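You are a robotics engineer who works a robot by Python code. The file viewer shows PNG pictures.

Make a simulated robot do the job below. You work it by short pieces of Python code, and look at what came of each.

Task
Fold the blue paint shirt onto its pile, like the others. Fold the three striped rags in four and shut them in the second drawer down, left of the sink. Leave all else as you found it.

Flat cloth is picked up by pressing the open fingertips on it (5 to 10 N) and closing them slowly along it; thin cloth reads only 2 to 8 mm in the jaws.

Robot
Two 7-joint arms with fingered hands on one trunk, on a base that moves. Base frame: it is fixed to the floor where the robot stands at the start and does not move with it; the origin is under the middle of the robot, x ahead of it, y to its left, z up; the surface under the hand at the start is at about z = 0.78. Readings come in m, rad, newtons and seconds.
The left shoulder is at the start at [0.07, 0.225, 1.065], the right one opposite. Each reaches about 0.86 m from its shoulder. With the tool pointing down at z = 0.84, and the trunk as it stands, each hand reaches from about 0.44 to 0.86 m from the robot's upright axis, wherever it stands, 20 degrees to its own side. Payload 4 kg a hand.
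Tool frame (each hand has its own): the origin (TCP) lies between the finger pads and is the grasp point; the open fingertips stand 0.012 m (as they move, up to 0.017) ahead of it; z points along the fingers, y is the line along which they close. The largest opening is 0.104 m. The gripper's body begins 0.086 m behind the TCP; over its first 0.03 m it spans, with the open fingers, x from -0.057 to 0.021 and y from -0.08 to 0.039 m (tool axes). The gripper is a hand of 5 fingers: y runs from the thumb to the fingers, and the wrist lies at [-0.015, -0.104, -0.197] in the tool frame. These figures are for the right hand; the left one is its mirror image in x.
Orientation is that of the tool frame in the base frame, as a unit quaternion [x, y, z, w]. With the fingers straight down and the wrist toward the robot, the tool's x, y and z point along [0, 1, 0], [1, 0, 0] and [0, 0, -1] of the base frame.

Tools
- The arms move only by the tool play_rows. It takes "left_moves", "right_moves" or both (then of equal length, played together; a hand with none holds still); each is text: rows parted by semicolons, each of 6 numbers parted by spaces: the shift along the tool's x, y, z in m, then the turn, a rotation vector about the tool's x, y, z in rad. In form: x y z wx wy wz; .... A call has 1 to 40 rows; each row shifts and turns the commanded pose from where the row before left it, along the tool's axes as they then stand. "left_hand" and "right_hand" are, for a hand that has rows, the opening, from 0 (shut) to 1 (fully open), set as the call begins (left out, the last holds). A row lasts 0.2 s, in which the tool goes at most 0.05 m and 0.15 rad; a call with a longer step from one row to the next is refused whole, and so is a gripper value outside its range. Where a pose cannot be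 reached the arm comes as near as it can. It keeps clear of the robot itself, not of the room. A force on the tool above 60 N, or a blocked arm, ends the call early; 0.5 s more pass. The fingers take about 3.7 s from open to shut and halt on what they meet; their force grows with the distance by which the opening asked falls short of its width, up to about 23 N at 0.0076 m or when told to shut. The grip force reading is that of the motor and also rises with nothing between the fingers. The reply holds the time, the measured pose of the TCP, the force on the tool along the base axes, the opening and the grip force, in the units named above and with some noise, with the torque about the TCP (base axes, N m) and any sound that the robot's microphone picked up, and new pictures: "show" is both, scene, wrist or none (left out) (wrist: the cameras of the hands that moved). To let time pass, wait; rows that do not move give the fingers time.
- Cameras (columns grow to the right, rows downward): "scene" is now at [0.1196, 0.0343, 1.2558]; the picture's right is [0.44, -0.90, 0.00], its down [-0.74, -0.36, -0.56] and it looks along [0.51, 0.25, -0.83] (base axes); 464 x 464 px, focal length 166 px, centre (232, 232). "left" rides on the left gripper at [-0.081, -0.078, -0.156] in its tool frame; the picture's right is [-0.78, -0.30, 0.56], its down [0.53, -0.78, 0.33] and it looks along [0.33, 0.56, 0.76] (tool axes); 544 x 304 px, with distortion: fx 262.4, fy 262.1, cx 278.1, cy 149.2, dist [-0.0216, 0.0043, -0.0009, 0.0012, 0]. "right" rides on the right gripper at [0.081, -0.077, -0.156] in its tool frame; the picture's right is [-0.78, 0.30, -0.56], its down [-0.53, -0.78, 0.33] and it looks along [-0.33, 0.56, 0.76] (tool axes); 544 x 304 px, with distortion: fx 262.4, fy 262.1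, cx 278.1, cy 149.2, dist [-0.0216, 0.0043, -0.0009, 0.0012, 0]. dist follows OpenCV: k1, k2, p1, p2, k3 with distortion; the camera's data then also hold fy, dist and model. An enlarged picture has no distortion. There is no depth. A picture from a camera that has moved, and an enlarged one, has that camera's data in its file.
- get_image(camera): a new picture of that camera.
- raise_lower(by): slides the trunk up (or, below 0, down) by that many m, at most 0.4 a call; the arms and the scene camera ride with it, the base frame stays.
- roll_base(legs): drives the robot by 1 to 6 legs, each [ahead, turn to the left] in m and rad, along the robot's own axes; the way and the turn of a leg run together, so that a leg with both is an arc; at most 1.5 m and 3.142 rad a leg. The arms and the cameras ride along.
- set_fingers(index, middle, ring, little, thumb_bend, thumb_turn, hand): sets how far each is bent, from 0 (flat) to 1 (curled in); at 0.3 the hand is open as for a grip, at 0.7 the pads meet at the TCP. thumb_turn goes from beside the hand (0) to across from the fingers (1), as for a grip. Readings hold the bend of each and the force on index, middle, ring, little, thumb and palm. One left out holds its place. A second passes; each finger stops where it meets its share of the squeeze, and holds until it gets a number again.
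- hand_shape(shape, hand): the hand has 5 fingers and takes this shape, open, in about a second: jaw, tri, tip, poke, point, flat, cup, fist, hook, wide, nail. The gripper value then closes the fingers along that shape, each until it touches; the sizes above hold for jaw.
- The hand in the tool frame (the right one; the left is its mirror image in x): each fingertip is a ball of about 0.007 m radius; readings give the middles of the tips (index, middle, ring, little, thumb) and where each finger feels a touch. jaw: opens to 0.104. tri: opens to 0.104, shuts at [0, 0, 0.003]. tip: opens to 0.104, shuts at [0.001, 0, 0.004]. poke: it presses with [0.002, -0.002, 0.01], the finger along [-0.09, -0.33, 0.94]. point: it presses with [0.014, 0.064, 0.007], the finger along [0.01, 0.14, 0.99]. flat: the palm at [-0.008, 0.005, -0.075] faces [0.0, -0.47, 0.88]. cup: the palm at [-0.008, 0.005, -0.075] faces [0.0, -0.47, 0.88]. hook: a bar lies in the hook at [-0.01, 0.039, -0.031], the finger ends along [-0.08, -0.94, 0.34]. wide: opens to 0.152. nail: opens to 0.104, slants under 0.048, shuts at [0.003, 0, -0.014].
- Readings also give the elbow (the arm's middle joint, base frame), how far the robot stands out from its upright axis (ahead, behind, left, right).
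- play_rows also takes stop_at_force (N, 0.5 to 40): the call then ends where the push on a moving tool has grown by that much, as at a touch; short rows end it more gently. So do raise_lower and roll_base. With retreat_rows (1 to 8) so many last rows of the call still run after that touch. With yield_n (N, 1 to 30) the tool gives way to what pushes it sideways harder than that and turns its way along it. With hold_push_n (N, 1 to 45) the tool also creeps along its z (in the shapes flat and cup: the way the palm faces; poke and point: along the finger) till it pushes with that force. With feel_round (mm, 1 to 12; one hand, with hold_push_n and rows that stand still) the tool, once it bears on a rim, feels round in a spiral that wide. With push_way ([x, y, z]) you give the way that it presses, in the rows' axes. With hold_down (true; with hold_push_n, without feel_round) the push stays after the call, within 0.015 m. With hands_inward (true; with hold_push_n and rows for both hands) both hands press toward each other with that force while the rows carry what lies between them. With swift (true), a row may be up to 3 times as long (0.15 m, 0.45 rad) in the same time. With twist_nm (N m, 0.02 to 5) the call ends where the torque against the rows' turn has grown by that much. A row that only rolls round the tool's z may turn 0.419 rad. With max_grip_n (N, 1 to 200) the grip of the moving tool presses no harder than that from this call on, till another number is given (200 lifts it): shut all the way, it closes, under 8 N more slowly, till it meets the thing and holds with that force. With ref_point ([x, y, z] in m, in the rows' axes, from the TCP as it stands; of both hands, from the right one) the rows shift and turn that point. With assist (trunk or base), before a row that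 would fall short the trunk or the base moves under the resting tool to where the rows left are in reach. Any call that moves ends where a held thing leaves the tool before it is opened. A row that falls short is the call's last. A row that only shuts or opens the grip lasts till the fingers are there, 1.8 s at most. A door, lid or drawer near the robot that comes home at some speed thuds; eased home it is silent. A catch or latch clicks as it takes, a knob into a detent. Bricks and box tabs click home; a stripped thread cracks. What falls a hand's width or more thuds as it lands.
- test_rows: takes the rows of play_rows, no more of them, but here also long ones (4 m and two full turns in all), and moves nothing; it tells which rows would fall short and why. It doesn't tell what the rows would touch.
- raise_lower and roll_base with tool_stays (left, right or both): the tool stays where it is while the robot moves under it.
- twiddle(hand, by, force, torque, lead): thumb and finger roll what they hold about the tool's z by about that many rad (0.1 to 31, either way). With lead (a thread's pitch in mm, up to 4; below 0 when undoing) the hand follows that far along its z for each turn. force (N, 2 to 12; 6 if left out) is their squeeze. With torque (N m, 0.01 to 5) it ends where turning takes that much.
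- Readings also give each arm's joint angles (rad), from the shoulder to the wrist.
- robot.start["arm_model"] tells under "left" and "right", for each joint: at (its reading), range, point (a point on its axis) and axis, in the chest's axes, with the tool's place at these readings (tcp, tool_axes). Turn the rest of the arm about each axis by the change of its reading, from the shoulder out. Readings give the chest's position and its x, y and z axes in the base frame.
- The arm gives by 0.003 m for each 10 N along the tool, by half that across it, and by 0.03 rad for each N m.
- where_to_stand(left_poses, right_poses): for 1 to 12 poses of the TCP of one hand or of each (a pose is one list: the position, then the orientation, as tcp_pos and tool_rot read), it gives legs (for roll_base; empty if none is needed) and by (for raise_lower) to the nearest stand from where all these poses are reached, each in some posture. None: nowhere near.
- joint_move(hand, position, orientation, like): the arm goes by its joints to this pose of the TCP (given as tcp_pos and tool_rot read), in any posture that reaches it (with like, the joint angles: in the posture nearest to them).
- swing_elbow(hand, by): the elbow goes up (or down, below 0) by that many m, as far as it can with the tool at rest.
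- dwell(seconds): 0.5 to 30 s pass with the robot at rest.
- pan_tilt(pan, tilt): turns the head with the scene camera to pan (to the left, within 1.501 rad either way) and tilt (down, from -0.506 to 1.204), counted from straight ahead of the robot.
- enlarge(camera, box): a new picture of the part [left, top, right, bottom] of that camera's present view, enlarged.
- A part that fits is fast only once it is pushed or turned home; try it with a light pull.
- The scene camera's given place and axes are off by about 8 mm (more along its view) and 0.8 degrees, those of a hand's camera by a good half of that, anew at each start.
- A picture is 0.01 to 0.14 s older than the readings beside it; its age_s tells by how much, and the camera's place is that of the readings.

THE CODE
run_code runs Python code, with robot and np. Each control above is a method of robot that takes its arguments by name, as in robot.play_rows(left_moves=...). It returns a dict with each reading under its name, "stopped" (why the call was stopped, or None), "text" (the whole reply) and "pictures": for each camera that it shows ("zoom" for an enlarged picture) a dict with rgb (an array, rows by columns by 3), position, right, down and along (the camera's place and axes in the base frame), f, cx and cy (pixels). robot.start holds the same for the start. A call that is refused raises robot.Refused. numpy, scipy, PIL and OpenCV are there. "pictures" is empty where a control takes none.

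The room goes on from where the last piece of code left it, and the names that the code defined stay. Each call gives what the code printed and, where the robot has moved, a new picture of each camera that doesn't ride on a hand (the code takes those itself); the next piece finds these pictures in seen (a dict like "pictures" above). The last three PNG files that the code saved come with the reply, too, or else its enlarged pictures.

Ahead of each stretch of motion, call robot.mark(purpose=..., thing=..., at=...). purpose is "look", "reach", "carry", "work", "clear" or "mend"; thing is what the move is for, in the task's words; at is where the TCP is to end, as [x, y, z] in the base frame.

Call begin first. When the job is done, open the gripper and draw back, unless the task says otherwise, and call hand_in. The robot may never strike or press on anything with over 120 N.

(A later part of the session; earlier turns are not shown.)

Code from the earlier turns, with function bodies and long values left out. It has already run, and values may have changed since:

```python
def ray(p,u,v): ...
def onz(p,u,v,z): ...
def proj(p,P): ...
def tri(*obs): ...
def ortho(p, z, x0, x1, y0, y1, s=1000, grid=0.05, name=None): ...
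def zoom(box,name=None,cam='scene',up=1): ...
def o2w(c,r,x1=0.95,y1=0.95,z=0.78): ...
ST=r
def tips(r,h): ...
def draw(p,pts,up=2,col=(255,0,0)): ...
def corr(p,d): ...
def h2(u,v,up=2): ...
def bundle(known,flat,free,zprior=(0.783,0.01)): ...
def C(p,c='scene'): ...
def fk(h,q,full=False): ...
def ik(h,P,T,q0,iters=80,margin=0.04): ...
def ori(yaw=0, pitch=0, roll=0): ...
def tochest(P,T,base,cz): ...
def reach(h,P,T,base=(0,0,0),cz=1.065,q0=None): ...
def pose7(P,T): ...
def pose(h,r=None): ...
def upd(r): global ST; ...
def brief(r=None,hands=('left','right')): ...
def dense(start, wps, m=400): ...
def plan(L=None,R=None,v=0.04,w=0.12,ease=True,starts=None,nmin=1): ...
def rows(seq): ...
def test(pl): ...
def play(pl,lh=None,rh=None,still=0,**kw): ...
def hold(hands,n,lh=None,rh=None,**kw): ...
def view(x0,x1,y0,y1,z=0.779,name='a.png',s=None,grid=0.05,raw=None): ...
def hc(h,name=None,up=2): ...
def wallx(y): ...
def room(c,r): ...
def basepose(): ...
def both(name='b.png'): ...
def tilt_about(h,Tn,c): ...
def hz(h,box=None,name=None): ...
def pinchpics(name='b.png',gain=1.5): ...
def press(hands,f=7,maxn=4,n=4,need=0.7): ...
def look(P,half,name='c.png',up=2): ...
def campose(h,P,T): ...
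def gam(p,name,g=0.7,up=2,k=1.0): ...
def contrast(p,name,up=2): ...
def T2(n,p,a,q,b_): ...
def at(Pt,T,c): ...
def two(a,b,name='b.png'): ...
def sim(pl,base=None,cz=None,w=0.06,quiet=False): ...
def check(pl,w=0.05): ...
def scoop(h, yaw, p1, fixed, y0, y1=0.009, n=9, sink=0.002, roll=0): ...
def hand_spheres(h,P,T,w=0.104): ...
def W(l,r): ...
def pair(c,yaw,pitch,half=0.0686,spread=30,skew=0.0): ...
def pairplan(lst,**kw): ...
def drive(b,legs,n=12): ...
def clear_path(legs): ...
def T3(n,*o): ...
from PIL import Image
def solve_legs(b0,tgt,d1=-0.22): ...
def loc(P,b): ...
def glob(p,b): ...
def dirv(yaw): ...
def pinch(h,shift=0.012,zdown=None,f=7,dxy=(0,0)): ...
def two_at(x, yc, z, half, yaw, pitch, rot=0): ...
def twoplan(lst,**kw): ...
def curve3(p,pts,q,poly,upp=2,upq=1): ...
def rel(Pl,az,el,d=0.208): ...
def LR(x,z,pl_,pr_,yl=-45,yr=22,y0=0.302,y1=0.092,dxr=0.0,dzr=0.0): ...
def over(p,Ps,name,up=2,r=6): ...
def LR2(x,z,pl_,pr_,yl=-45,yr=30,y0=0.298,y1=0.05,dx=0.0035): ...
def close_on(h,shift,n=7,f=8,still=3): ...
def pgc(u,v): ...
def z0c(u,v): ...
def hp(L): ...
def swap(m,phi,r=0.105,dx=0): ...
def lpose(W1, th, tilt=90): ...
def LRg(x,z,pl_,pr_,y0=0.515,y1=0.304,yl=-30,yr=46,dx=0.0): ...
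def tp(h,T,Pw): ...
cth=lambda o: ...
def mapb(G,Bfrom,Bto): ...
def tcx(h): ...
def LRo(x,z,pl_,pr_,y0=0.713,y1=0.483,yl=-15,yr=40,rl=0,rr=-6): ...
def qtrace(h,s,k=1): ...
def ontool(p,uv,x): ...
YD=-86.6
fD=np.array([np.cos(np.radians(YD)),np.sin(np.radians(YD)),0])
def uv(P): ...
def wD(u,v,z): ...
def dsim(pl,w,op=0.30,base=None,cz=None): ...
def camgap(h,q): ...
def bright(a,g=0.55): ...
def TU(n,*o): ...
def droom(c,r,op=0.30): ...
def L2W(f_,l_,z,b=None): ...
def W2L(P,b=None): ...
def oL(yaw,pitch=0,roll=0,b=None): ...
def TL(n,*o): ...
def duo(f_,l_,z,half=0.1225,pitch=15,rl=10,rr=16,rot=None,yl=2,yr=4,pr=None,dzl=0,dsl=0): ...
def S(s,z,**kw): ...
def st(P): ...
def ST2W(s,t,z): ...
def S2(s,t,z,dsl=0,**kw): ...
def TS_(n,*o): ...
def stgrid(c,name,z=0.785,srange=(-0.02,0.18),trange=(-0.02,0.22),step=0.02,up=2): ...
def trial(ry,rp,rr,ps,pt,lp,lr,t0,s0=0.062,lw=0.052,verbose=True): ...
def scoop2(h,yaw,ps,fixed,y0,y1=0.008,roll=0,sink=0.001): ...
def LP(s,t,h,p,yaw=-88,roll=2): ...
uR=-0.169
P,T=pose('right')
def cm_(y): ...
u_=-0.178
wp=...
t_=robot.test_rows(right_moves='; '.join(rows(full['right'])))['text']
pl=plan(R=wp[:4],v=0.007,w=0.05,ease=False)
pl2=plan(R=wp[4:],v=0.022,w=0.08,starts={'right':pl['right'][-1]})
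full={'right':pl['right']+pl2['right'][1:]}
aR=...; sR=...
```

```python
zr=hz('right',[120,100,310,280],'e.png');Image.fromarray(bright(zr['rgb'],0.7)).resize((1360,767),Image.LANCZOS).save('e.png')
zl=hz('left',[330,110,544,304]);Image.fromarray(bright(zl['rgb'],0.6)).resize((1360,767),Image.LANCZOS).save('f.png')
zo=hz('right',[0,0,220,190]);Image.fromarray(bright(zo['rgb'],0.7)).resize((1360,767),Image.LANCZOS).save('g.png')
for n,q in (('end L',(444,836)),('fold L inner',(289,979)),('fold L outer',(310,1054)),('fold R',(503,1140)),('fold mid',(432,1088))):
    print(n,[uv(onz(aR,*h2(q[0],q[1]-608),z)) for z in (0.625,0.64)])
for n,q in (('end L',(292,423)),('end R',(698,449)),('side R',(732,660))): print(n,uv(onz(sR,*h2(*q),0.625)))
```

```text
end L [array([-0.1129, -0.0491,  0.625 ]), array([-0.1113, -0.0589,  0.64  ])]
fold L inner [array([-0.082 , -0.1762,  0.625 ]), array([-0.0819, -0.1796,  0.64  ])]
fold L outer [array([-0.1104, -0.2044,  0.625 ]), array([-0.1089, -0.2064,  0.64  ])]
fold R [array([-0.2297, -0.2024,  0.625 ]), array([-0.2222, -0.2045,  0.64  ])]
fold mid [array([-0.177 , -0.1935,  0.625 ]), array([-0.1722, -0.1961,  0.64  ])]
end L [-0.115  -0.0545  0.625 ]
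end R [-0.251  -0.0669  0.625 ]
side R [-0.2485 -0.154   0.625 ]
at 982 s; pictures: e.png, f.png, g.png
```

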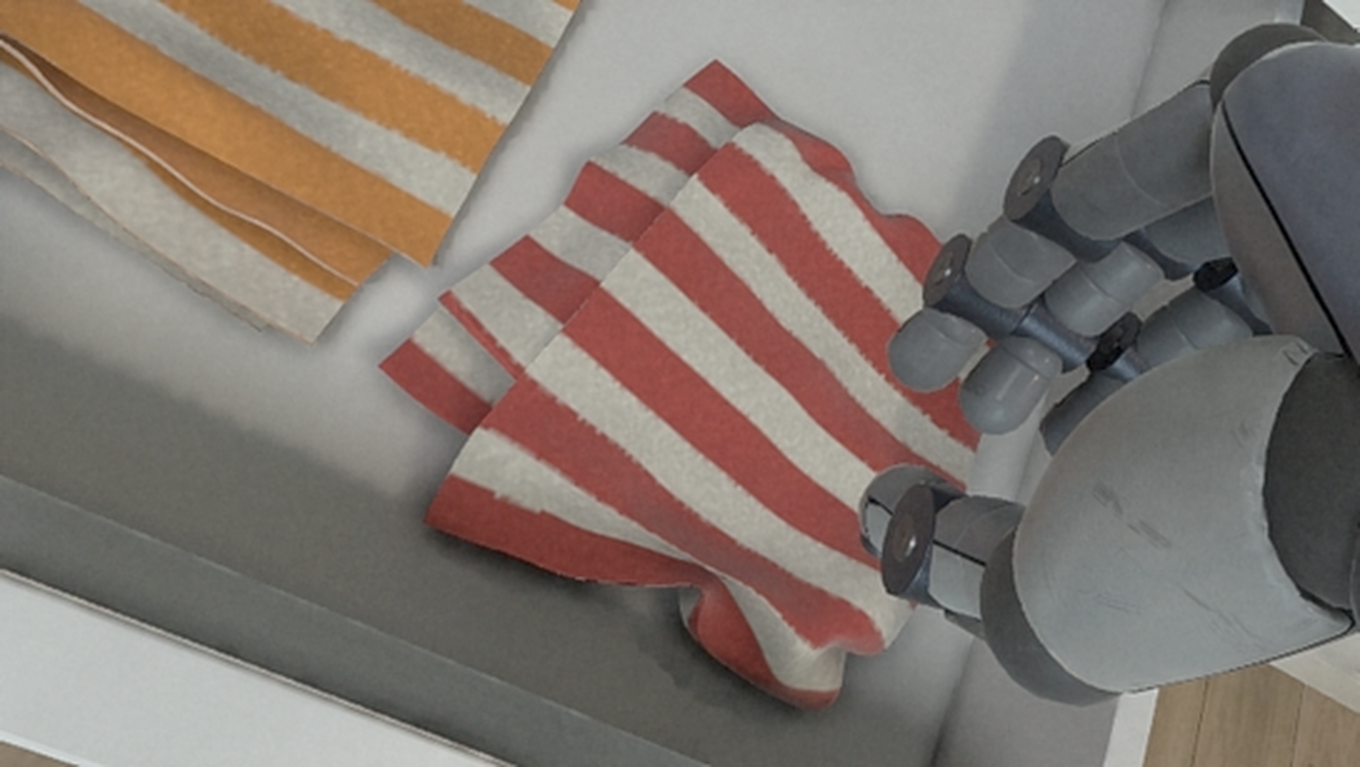

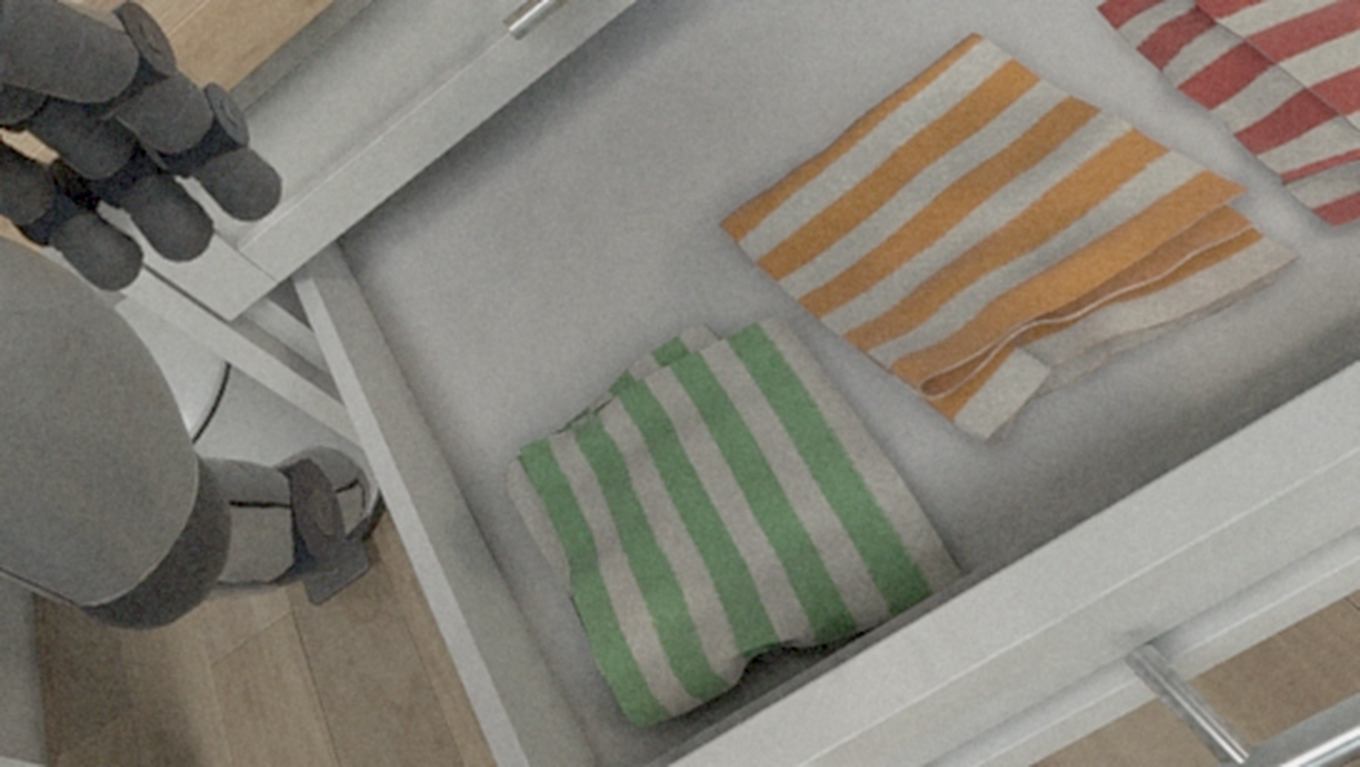

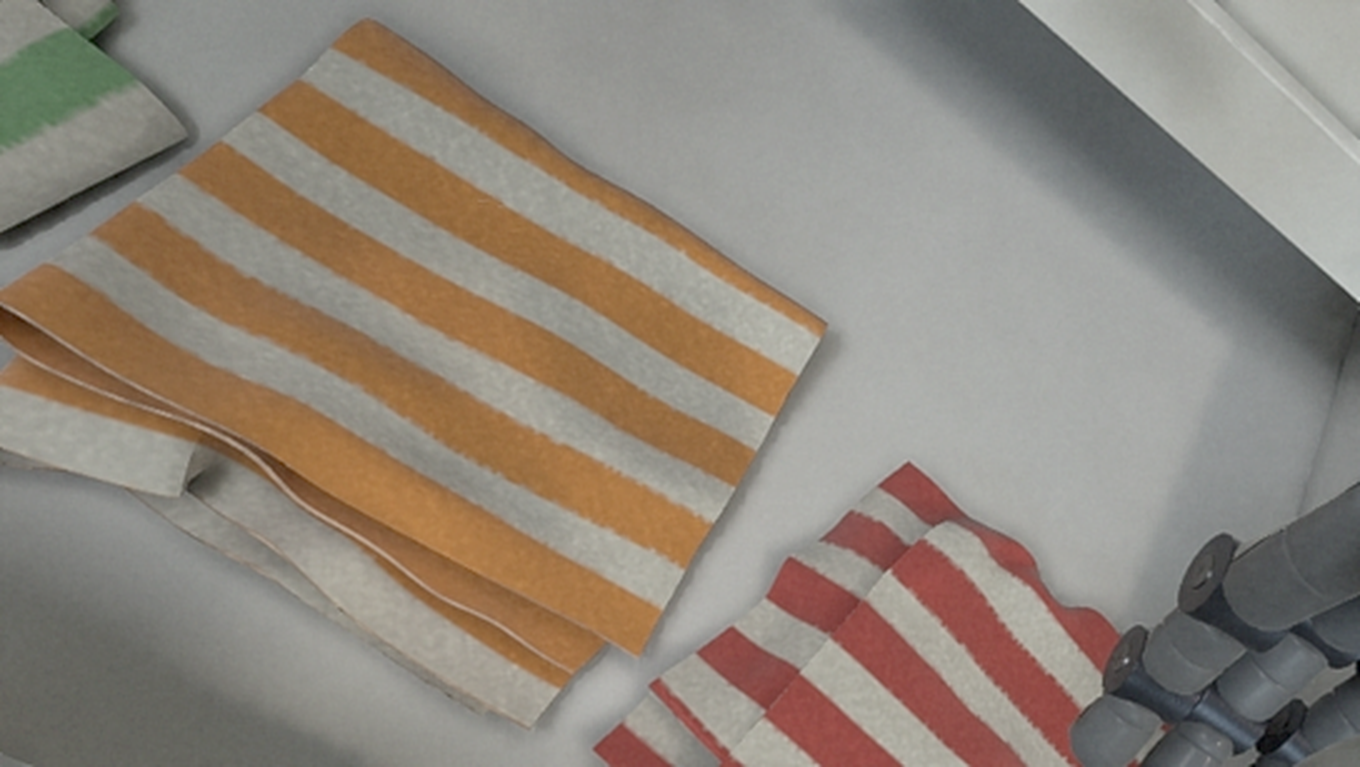

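```python
zr2=hz('right',[170,105,290,175]);Image.fromarray(bright(zr2['rgb'],0.7)).resize((1088,614),Image.LANCZOS).save('e.png')
zl2=hz('left',[454,75,544,165]);Image.fromarray(bright(zl2['rgb'],0.6)).resize((1088,614),Image.LANCZOS).save('f.png')
s2=look(wD(-0.15,-0.10,0.63),0.07,'d.png');print(zr2['rgb'].shape,zl2['rgb'].shape)
```

```text
(307, 544, 3) (307, 544, 3)
at 982 s; pictures: e.png, f.png, d.png
```

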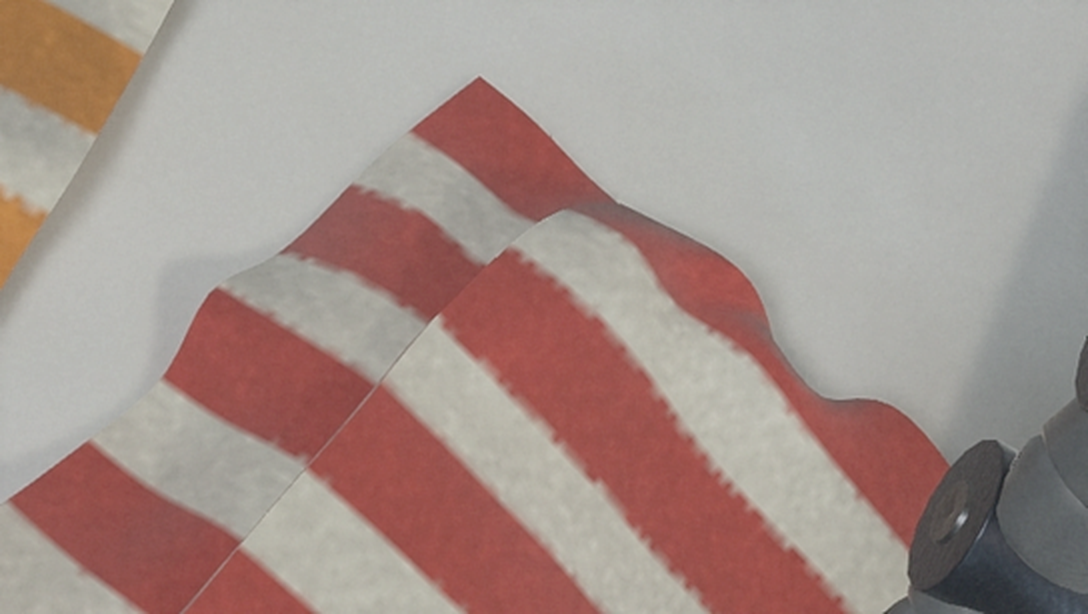

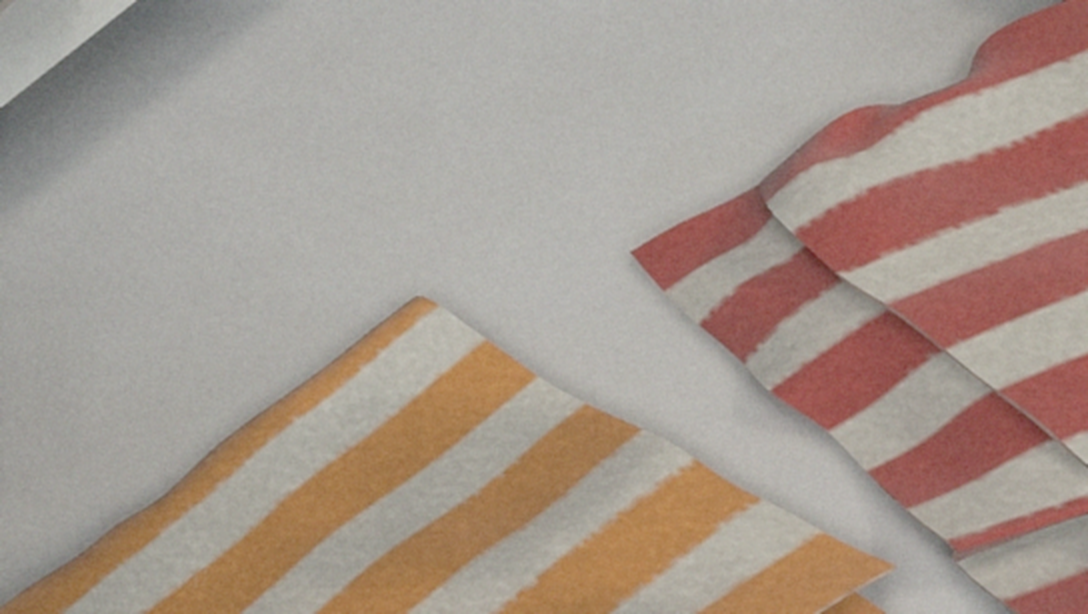

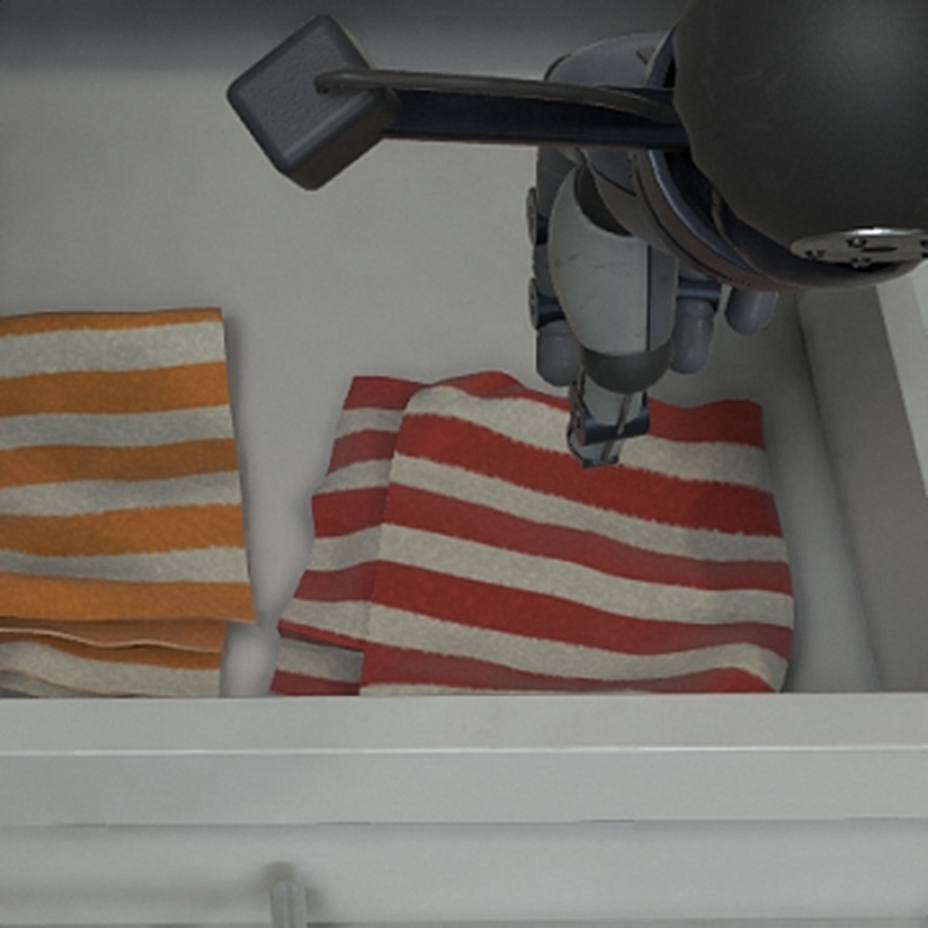

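```python
for n,a,b,c in [('inner corner',(480,76),(631,252),(353,377)),('R1/W2',(412,130),(665,290),(344,408)),('W2/R3',(353,184),(701,324),(335,438)),('R3/W4',(283,252),(744,362),(326,474)),('W4/R5',(216,287),(772,392),(312,495)),('R5/W6',(164,378),(829,431),(313,538)),('W6/R7',(90,440),(868,470),(303,572)),('R7/W8',(10,499),(906,508),(293,598)),
 ('top W2/R3',(508,247),(794,232),(404,414)),('top R3/W4',(438,315),(839,274),(394,452)),('top W4/R5',(381,379),(888,305),(388,483)),('top R5/W6',(306,465),(945,352),(382,522)),('top W6/R7',(241,544),(995,392),(377,560))]:
    TU(n,(zr2,a),(zl2,b),(s2,c))
TU('orange W/O',(zr2,(141,55)),(zl2,(485,340)),(s2,(226,362)))
TU('orange O/W',(zr2,(97,135)),(zl2,(537,376)),(s2,(230,404)))
```

```text
inner corner [-0.117  -0.0335  0.603 ] [0.001, 0.002, 0.0017]
R1/W2 [-0.1124 -0.0487  0.603 ] [0.0015, 0.0017, 0.0013]
W2/R3 [-0.1087 -0.0631  0.6039] [0.0013, 0.0016, 0.001]
R3/W4 [-0.1049 -0.0793  0.6046] [0.0015, 0.002, 0.0009]
W4/R5 [-0.0991 -0.0929  0.6103] [0.0014, 0.0018, 0.001]
R5/W6 [-0.0996 -0.1067  0.605 ] [0.0013, 0.0021, 0.0009]
W6/R7 [-0.0958 -0.1201  0.6049] [0.0014, 0.0026, 0.0013]
R7/W8 [-0.0912 -0.134   0.6088] [0.0018, 0.0025, 0.001]
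top W2/R3 [-0.1308 -0.0682  0.6227] [0.0012, 0.0018, 0.0008]
top R3/W4 [-0.1267 -0.0837  0.6216] [0.0011, 0.0018, 0.0008]
top W4/R5 [-0.1237 -0.0986  0.624 ] [0.001, 0.0018, 0.0009]
top R5/W6 [-0.1205 -0.1149  0.6232] [0.0013, 0.0015, 0.0005]
top W6/R7 [-0.1184 -0.1282  0.6208] [0.0015, 0.002, 0.0005]
orange W/O [-0.0691 -0.0622  0.6339] [0.0175, 0.0135, 0.0055]
orange O/W [-0.0702 -0.0754  0.6289] [0.0162, 0.0129, 0.0049]
at 982 s; pictures: none, as the robot has not moved
```

```python
cT=[-0.003,0.0137,0.004];uP=-0.145
wa=[at(wD(-0.158,-0.245,0.772),ori(YD+3,18),cT),at(wD(-0.150,-0.298,0.755),ori(YD+5,34),cT),at(wD(uP,-0.304,0.724),ori(YD+5,42),cT),at(wD(uP,-0.284,0.711),ori(YD+4,45),cT)]
pa=plan(R=wa,v=0.022,w=0.09)
pb=plan(R=[at(wD(uP,-0.15,0.710),ori(YD+2,50),cT),at(wD(uP,-0.010,0.709),ori(YD,53),cT)],v=0.02,starts={'right':pa['right'][-1]})
pe=[at(wD(uP,0.030,0.709),ori(YD,53),cT)]
dsim(pa,0.014,op=0.305);dsim({'right':pb['right'][-2:]},0.014,op=0.04);dsim({'right':[at(wD(uP,0.022,0.709),ori(YD,53),cT)]},0.014,op=0.0)
full={'right':pa['right']+pb['right'][1:]+pe};qtrace('right',full['right'],3)
print(robot.test_rows(right_moves='; '.join(rows(full['right'])))['text'])
P,T=at(wD(uP,0.026,0.709),ori(YD,53),cT);print([(np.round(uv(c),3).tolist(),r) for c,r in hand_spheres('right',P,T,0.014)[:9]])
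```

```text
right drawer room {'cab': (0.157, 0, 4), 'counter': (0.128, 0, 6), 'bar1': (0.132, 0, 4), 'panel': (0.004, 12, 0), 'walls': (0.072, 0, 1)}
right drawer room {'cab': (0.036, 1, 0), 'counter': (0.098, 1, 6), 'bar1': (0.043, 1, 4), 'panel': (-0.005, 1, 0), 'walls': (0.072, 1, 2)}
right drawer room {'cab': (0.012, 0, 1), 'counter': (0.08, 0, 6), 'bar1': (0.038, 0, 6), 'panel': (0.003, 0, 0), 'walls': (0.076, 0, 2)}
0 [-0.308 -0.558  0.765] 0.0 [ 1.72  0.53 -2.14  1.74  0.91 -0.93  1.56]
3 [-0.308 -0.509  0.771] 0.0 [ 1.68  0.61 -2.17  2.05  0.48 -1.12  1.87]
6 [-0.305 -0.455  0.768] 0.0 [ 1.54  0.62 -2.25  2.27  0.01 -1.45  2.08]
9 [-0.3   -0.42   0.736] 0.0 [ 1.32  0.52 -2.39  2.22 -0.43 -1.75  2.19]
12 [-0.296 -0.439  0.704] 0.0 [ 1.21  0.44 -2.41  2.02 -0.55 -1.79  2.26]
15 [-0.293 -0.486  0.703] 0.0 [ 1.24  0.43 -2.38  1.9  -0.51 -1.69  2.3 ]
18 [-0.289 -0.542  0.703] 0.0 [ 1.26  0.4  -2.34  1.73 -0.48 -1.57  2.34]
21 [-0.286 -0.598  0.702] 0.0 [ 1.27  0.36 -2.31  1.54 -0.46 -1.45  2.39]
24 [-0.282 -0.654  0.701] 0.0 [ 1.26  0.29 -2.28  1.32 -0.44 -1.31  2.44]
27 [-0.279 -0.707  0.701] 0.0 [ 1.23  0.2  -2.26  1.05 -0.43 -1.16  2.49]
29 [-0.276 -0.753  0.7  ] 0.0 [ 1.18  0.1  -2.26  0.75 -0.44 -0.97  2.57]
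every row is in reach
right fingertips at the last pose, as now bent (base frame): [[-0.269, -0.764, 0.709], [-0.286, -0.766, 0.71], [-0.303, -0.764, 0.713], [-0.318, -0.756, 0.721], [-0.276, -0.748, 0.688]]
[([-0.136, 0.026, 0.709], 0.008), ([-0.17, 0.024, 0.711], 0.008), ([-0.185, 0.009, 0.722], 0.008), ([-0.142, 0.009, 0.687], 0.009), ([-0.136, 0.009, 0.751], 0.013), ([-0.182, 0.005, 0.754], 0.013), ([-0.142, -0.042, 0.775], 0.022), ([-0.182, -0.042, 0.775], 0.021), ([-0.142, -0.065, 0.695], 0.018)]
at 982 s; pictures: scene
```

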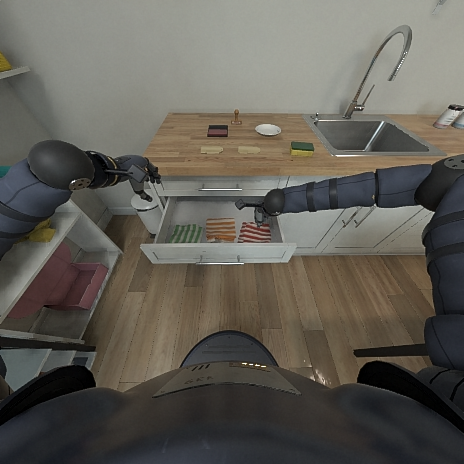

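```python
robot.mark(purpose='reach',thing='second drawer',at=[float(x) for x in wa[-1][0]])
play(pa);brief(hands=('right',))
if not ST['stopped']:
    robot.mark(purpose='work',thing='second drawer',at=[float(x) for x in pe[0][0]])
    pb=plan(R=[at(wD(uP,-0.15,0.710),ori(YD+2,50),cT),at(wD(uP,-0.012,0.709),ori(YD,53),cT)],v=0.018)
    play(pb);brief(hands=('right',));print(np.round([uv(t) for t in tips(ST,'right')],4))
    aL,aR=both('b.png');sD=look(wD(0,-0.05,0.70),0.36,'c.png')
```

```text
t 984.3 stopped: None | base [-0.2196, 0.0325, -1.519] chest [-0.2198, 0.03, 1.0856]
  right [-0.2955 -0.4391  0.7032] z [ 0.09 -0.7  -0.71] y [ 0.09 -0.7   0.71] F [-1.2, -1.3, -0.2] w 0.0132 g 0.1 ff [0.1, 0.0, 0.0, 0.0, 0.0, 0.0] q [ 0.98  0.61 -2.13  2.01 -0.74 -1.63  2.05] elb [-0.602, -0.289, 0.922]
  >> ["right joints allow a turn about the tool's z of: [2.618, -2.094]", 'stops so far: 2, the hardest at 81 N']
t 988.2 stopped: None | base [-0.2196, 0.0325, -1.519] chest [-0.2198, 0.0303, 1.086]
  right [-0.279  -0.7103  0.7014] z [ 0.04 -0.8  -0.6 ] y [ 0.04 -0.6   0.8 ] F [0.3, 3.0, -2.3] w 0.0144 g 0.0 ff [0.0, 3.6, 0.0, 0.1, 0.0, 0.0] q [ 1.09  0.27 -1.96  1.02 -0.64 -1.07  2.35] elb [-0.495, -0.338, 0.93]
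  >> ["right joints allow a turn about the tool's z of: [2.269, -1.745]", 'stops so far: 2, the hardest at 81 N']
[[-0.1354 -0.0136  0.7085]
 [-0.1532 -0.0129  0.7098]
 [-0.1698 -0.016   0.7125]
 [-0.1844 -0.0247  0.7218]
 [-0.1424 -0.0316  0.6873]]
at 988 s; pictures: scene, b.png, c.png
```

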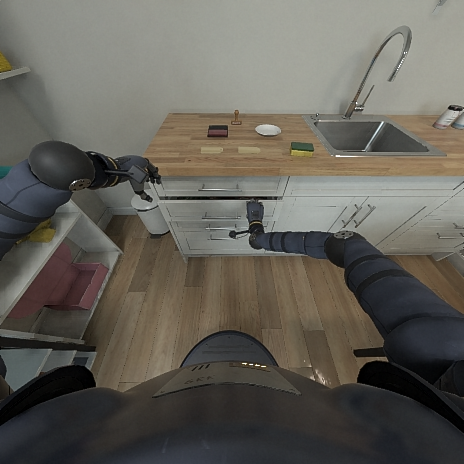

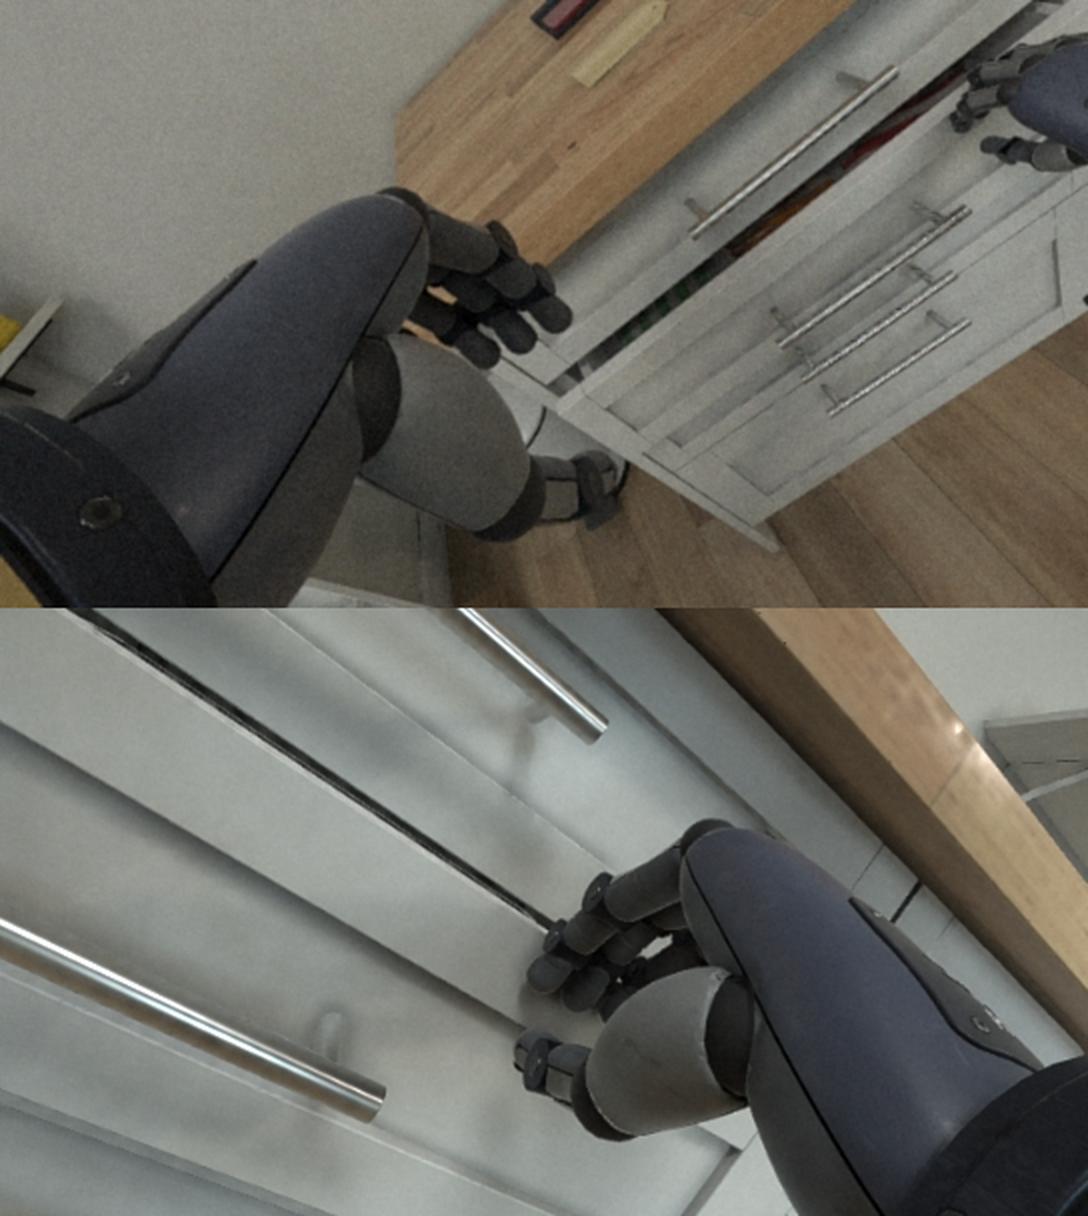

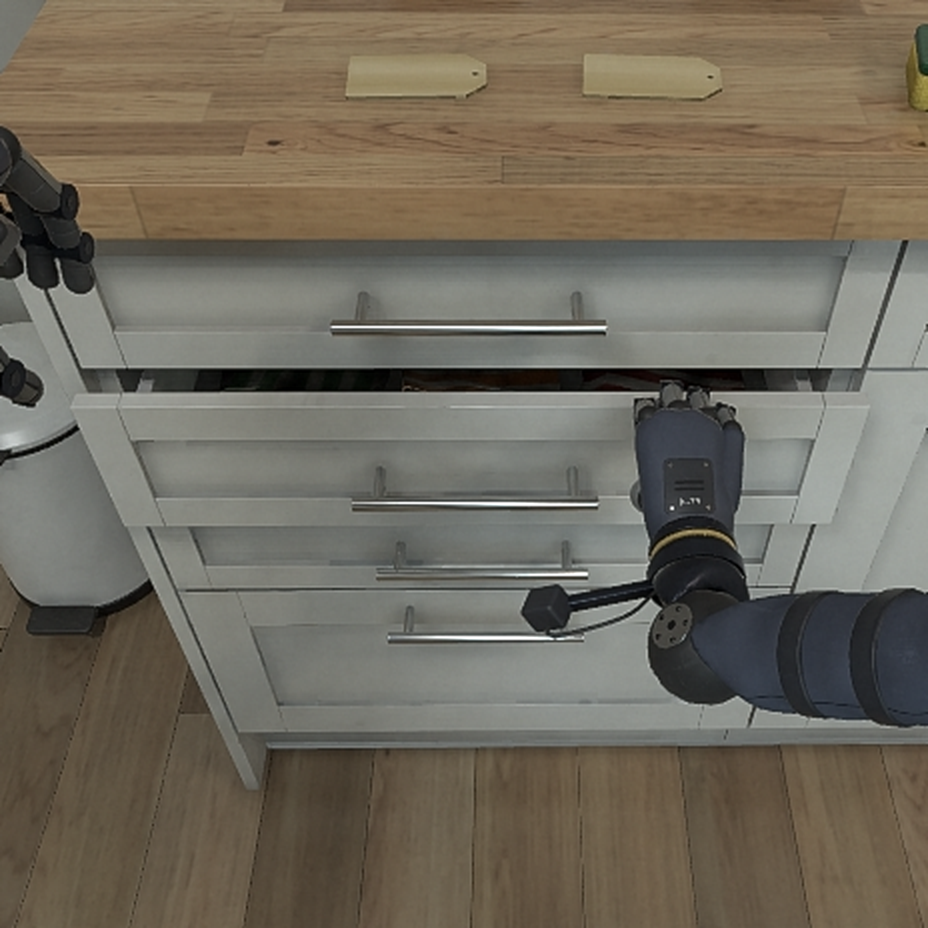

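```python
P,T=pose('right')
seq=[(P+fD*0.004*i,T) for i in range(13)]
play({'right':seq},stop_at_force=6);brief(hands=('right',));print(np.round([uv(t) for t in tips(ST,'right')],4))
aL,aR=both('b.png');sD=look(wD(0,0.0,0.70),0.36,'c.png')
```

```text
t 991.1 stopped: stopped in row 12 (right hand): the force on the tool changed by as much as was asked; the commanded pose now lies on the row's line, as far along as the tool got | base [-0.2196, 0.0325, -1.519] chest [-0.2198, 0.0307, 1.086]
  right [-0.2765 -0.7517  0.7021] z [ 0.04 -0.8  -0.6 ] y [ 0.04 -0.6   0.8 ] F [-2.2, 0.3, 0.4] w 0.0139 g 0.0 ff [0.1, 4.1, 0.0, 0.0, 0.0, 0.0] q [ 1.08  0.16 -1.93  0.75 -0.68 -0.92  2.43] elb [-0.458, -0.339, 0.924]
  >> ["right joints allow a turn about the tool's z of: [1.222, -1.571]", 'heard: click', 'stops so far: 2, the hardest at 81 N', "stopped in row 12 (right hand): the force on the tool changed by as much as was asked; the commanded pose now lies on the row's line, as far along as the tool got"]
[[-0.1366  0.0283  0.7106]
 [-0.1533  0.0269  0.7098]
 [-0.1698  0.0254  0.7132]
 [-0.1844  0.0165  0.7225]
 [-0.1423  0.0099  0.6879]]
at 991 s; pictures: scene, b.png, c.png
```

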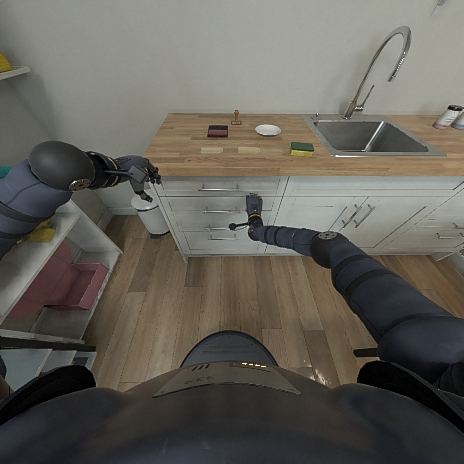

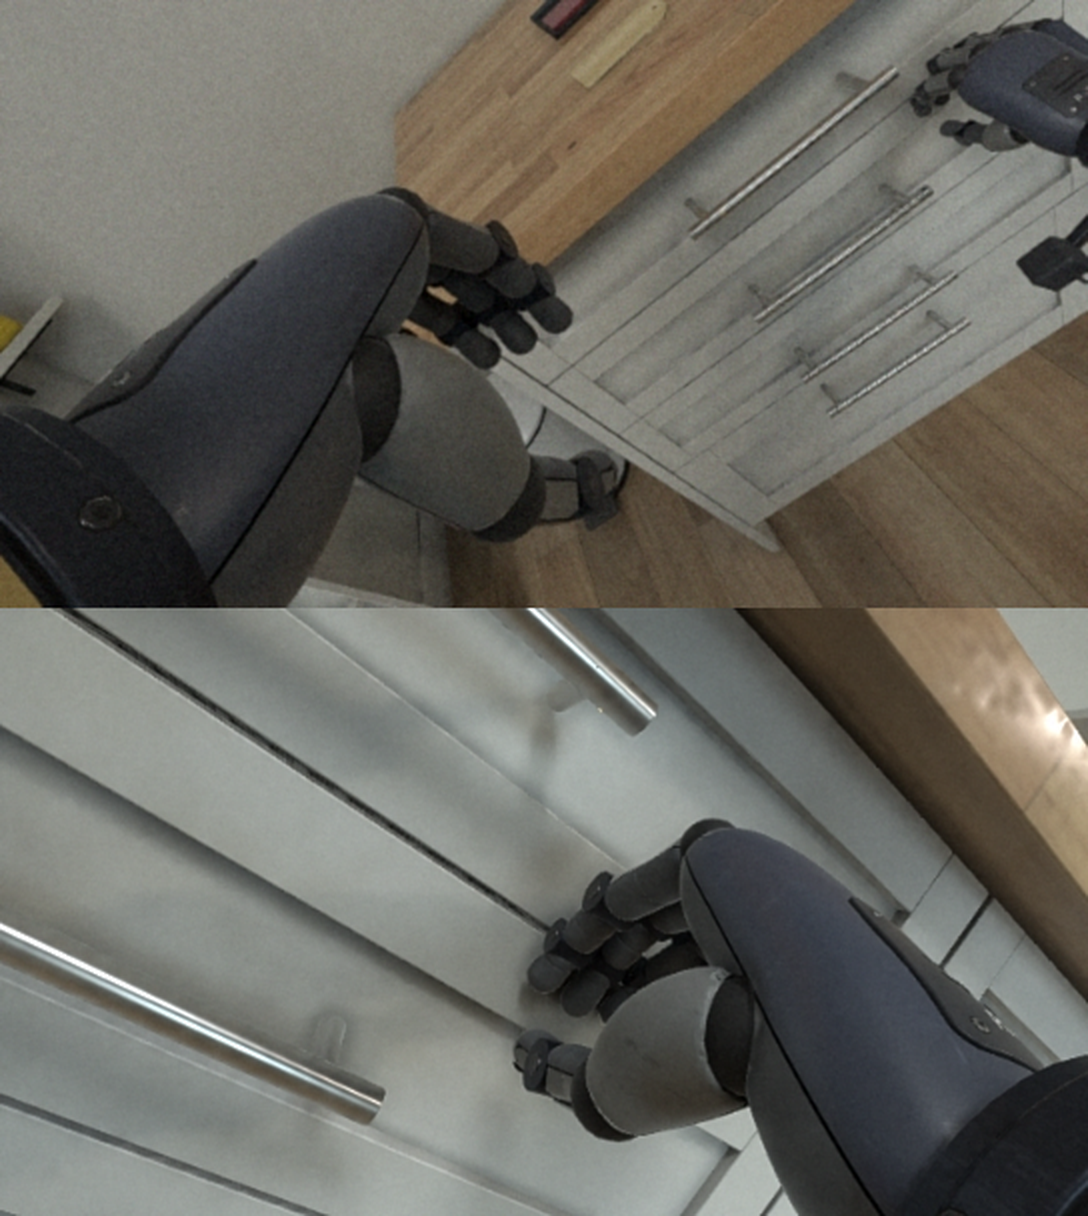

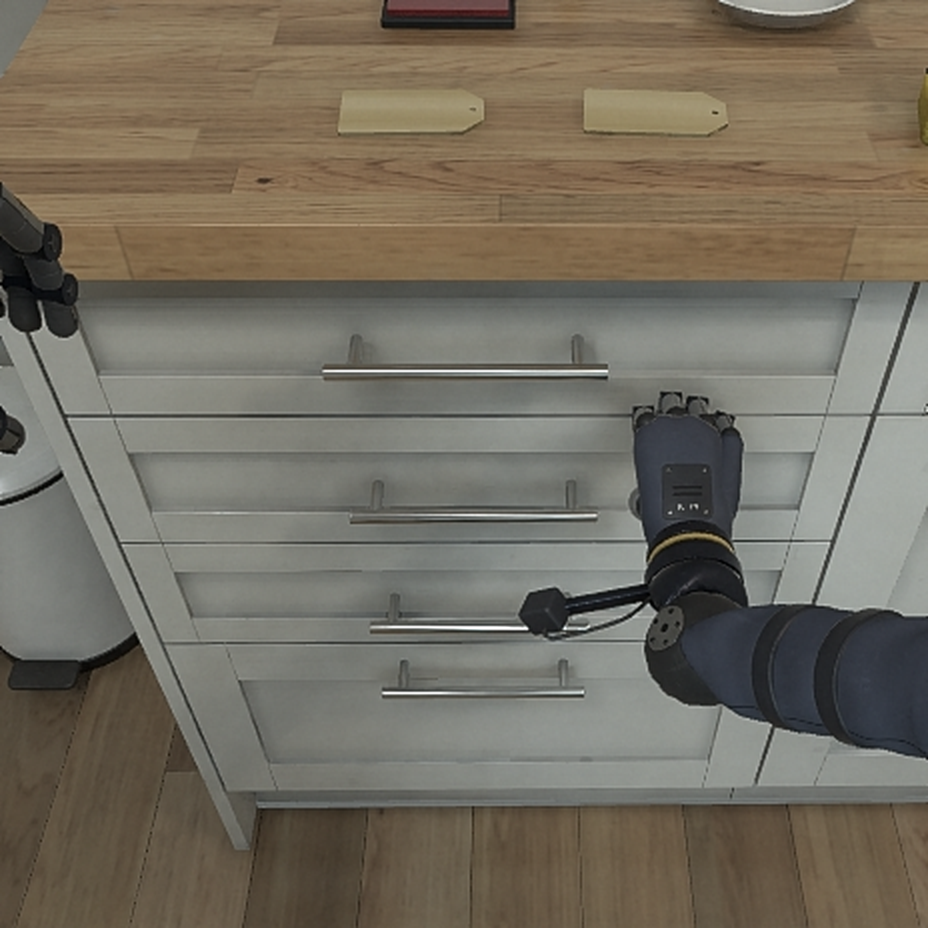

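```python
P,T=pose('right')
R_=[(P-fD*0.05,T),(wD(-0.165,-0.13,0.73),ori(YD,42)),(wD(-0.20,-0.21,0.80),ori(YD,26))]
pl=plan(R=R_,v=0.028,w=0.1)
dsim({'right':pl['right'][2:]},0.104,op=0.0)
pl['left']=[pose('left')]*len(pl['right'])
t_=robot.test_rows(right_moves='; '.join(rows(pl['right'])))['text'];print(t_[:40])
if 'every row' in t_:
    robot.mark(purpose='clear',thing='second drawer',at=[float(x) for x in R_[-1][0]])
    play(pl,lh=1.0,rh=1.0,still=3);brief()
    sD=look(wD(0,0.0,0.70),0.36,'c.png');aL,aR=both('b.png')
```

```text
right drawer room {'cab': (0.008, 0, 0), 'counter': (0.08, 0, 5), 'bar1': (0.028, 0, 4), 'panel': (0.019, 0, 0), 'walls': (0.092, 0, 2)}
every row is in reach
right fingertips a
t 994.1 stopped: None | base [-0.2196, 0.0325, -1.519] chest [-0.2198, 0.0301, 1.0862]
  left [ 0.0288 -0.4877  0.9757] z [-0.03 -0.27 -0.96] y [-0.08 -0.96  0.28] F [-0.2, 0.5, 0.4] w 0.1018 g 0.0 ff [0.0, 0.0, 0.0, 0.0, 0.0, 0.0] q [ 1.03  1.02 -0.74  2.24  0.84 -1.42  0.85] elb [0.291, -0.179, 1.003]
  right [-0.3484 -0.5299  0.7992] z [ 0.03 -0.44 -0.9 ] y [ 0.05 -0.9   0.44] F [0.5, -0.2, 0.8] w 0.0955 g 0.1 ff [0.0, 0.1, 0.0, 0.0, 0.0, 0.0] q [ 1.38  0.84 -1.91  2.14  0.02 -1.26  1.79] elb [-0.661, -0.293, 1.035]
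  >> ["left joints allow a turn about the tool's z of: [3.84, -1.92]", "right joints allow a turn about the tool's z of: [1.571, -1.396]", 'stops so far: 2, the hardest at 81 N']
at 995 s; pictures: scene, c.png, b.png
```

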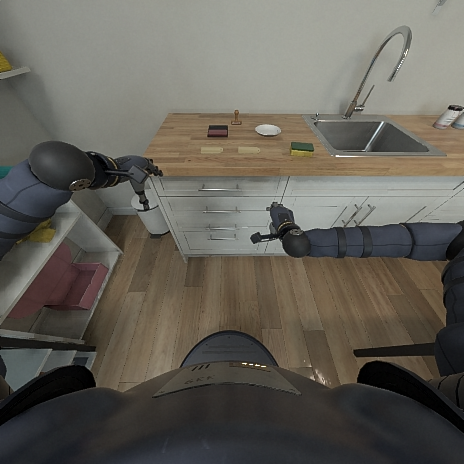

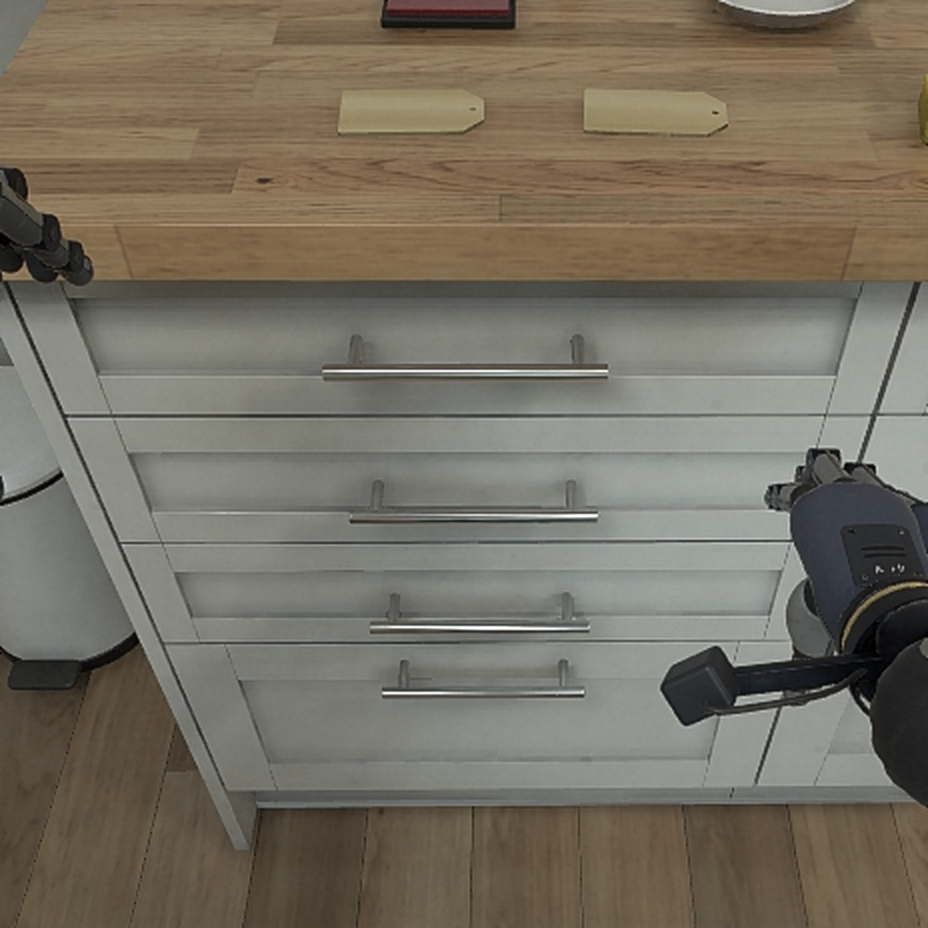

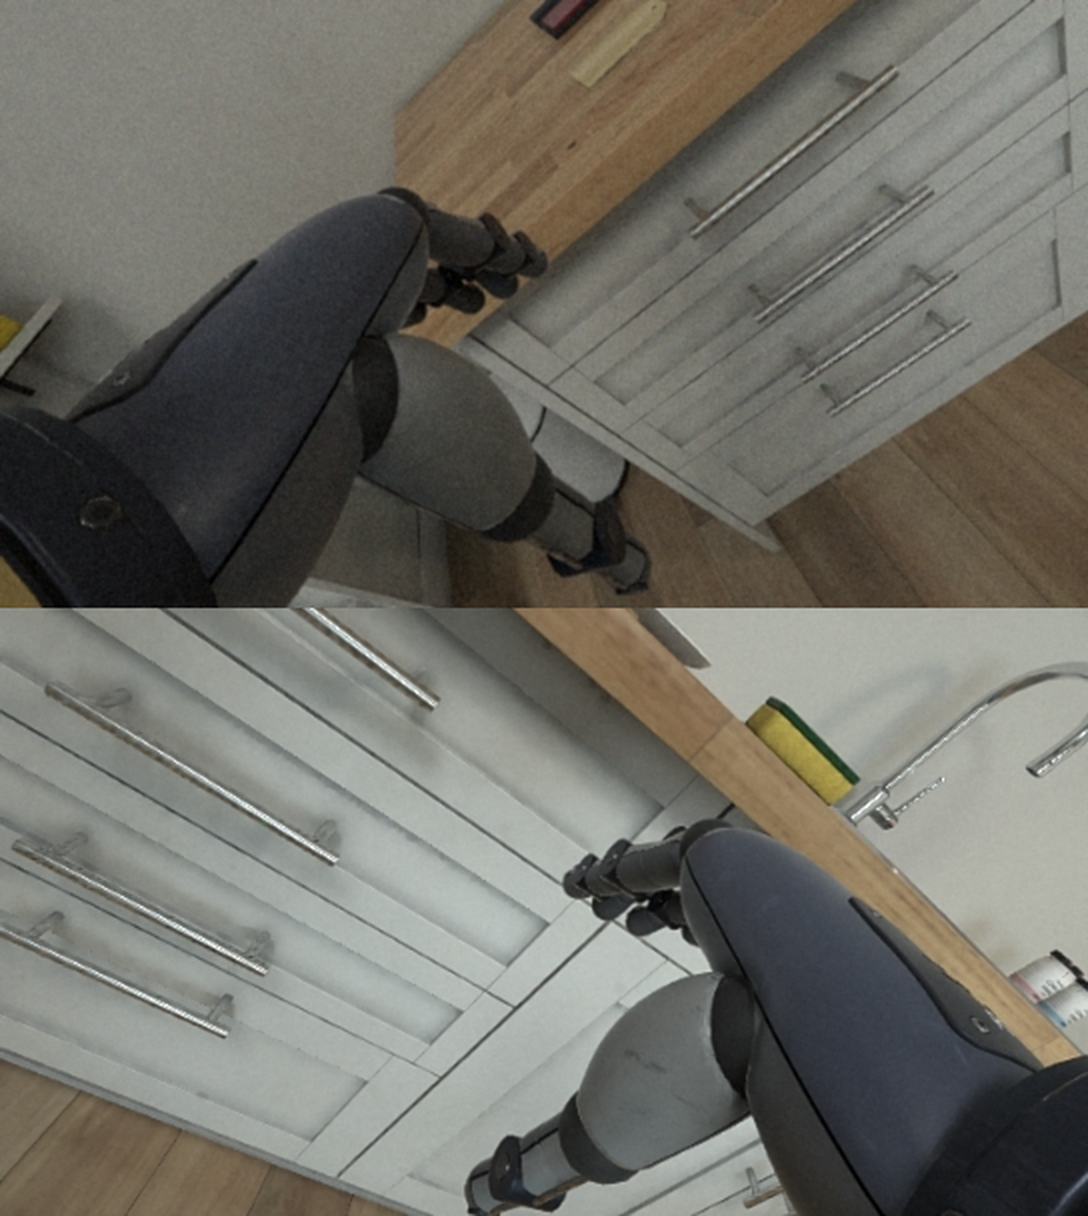

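Request:
hand_in()

```text
Handed in.
```

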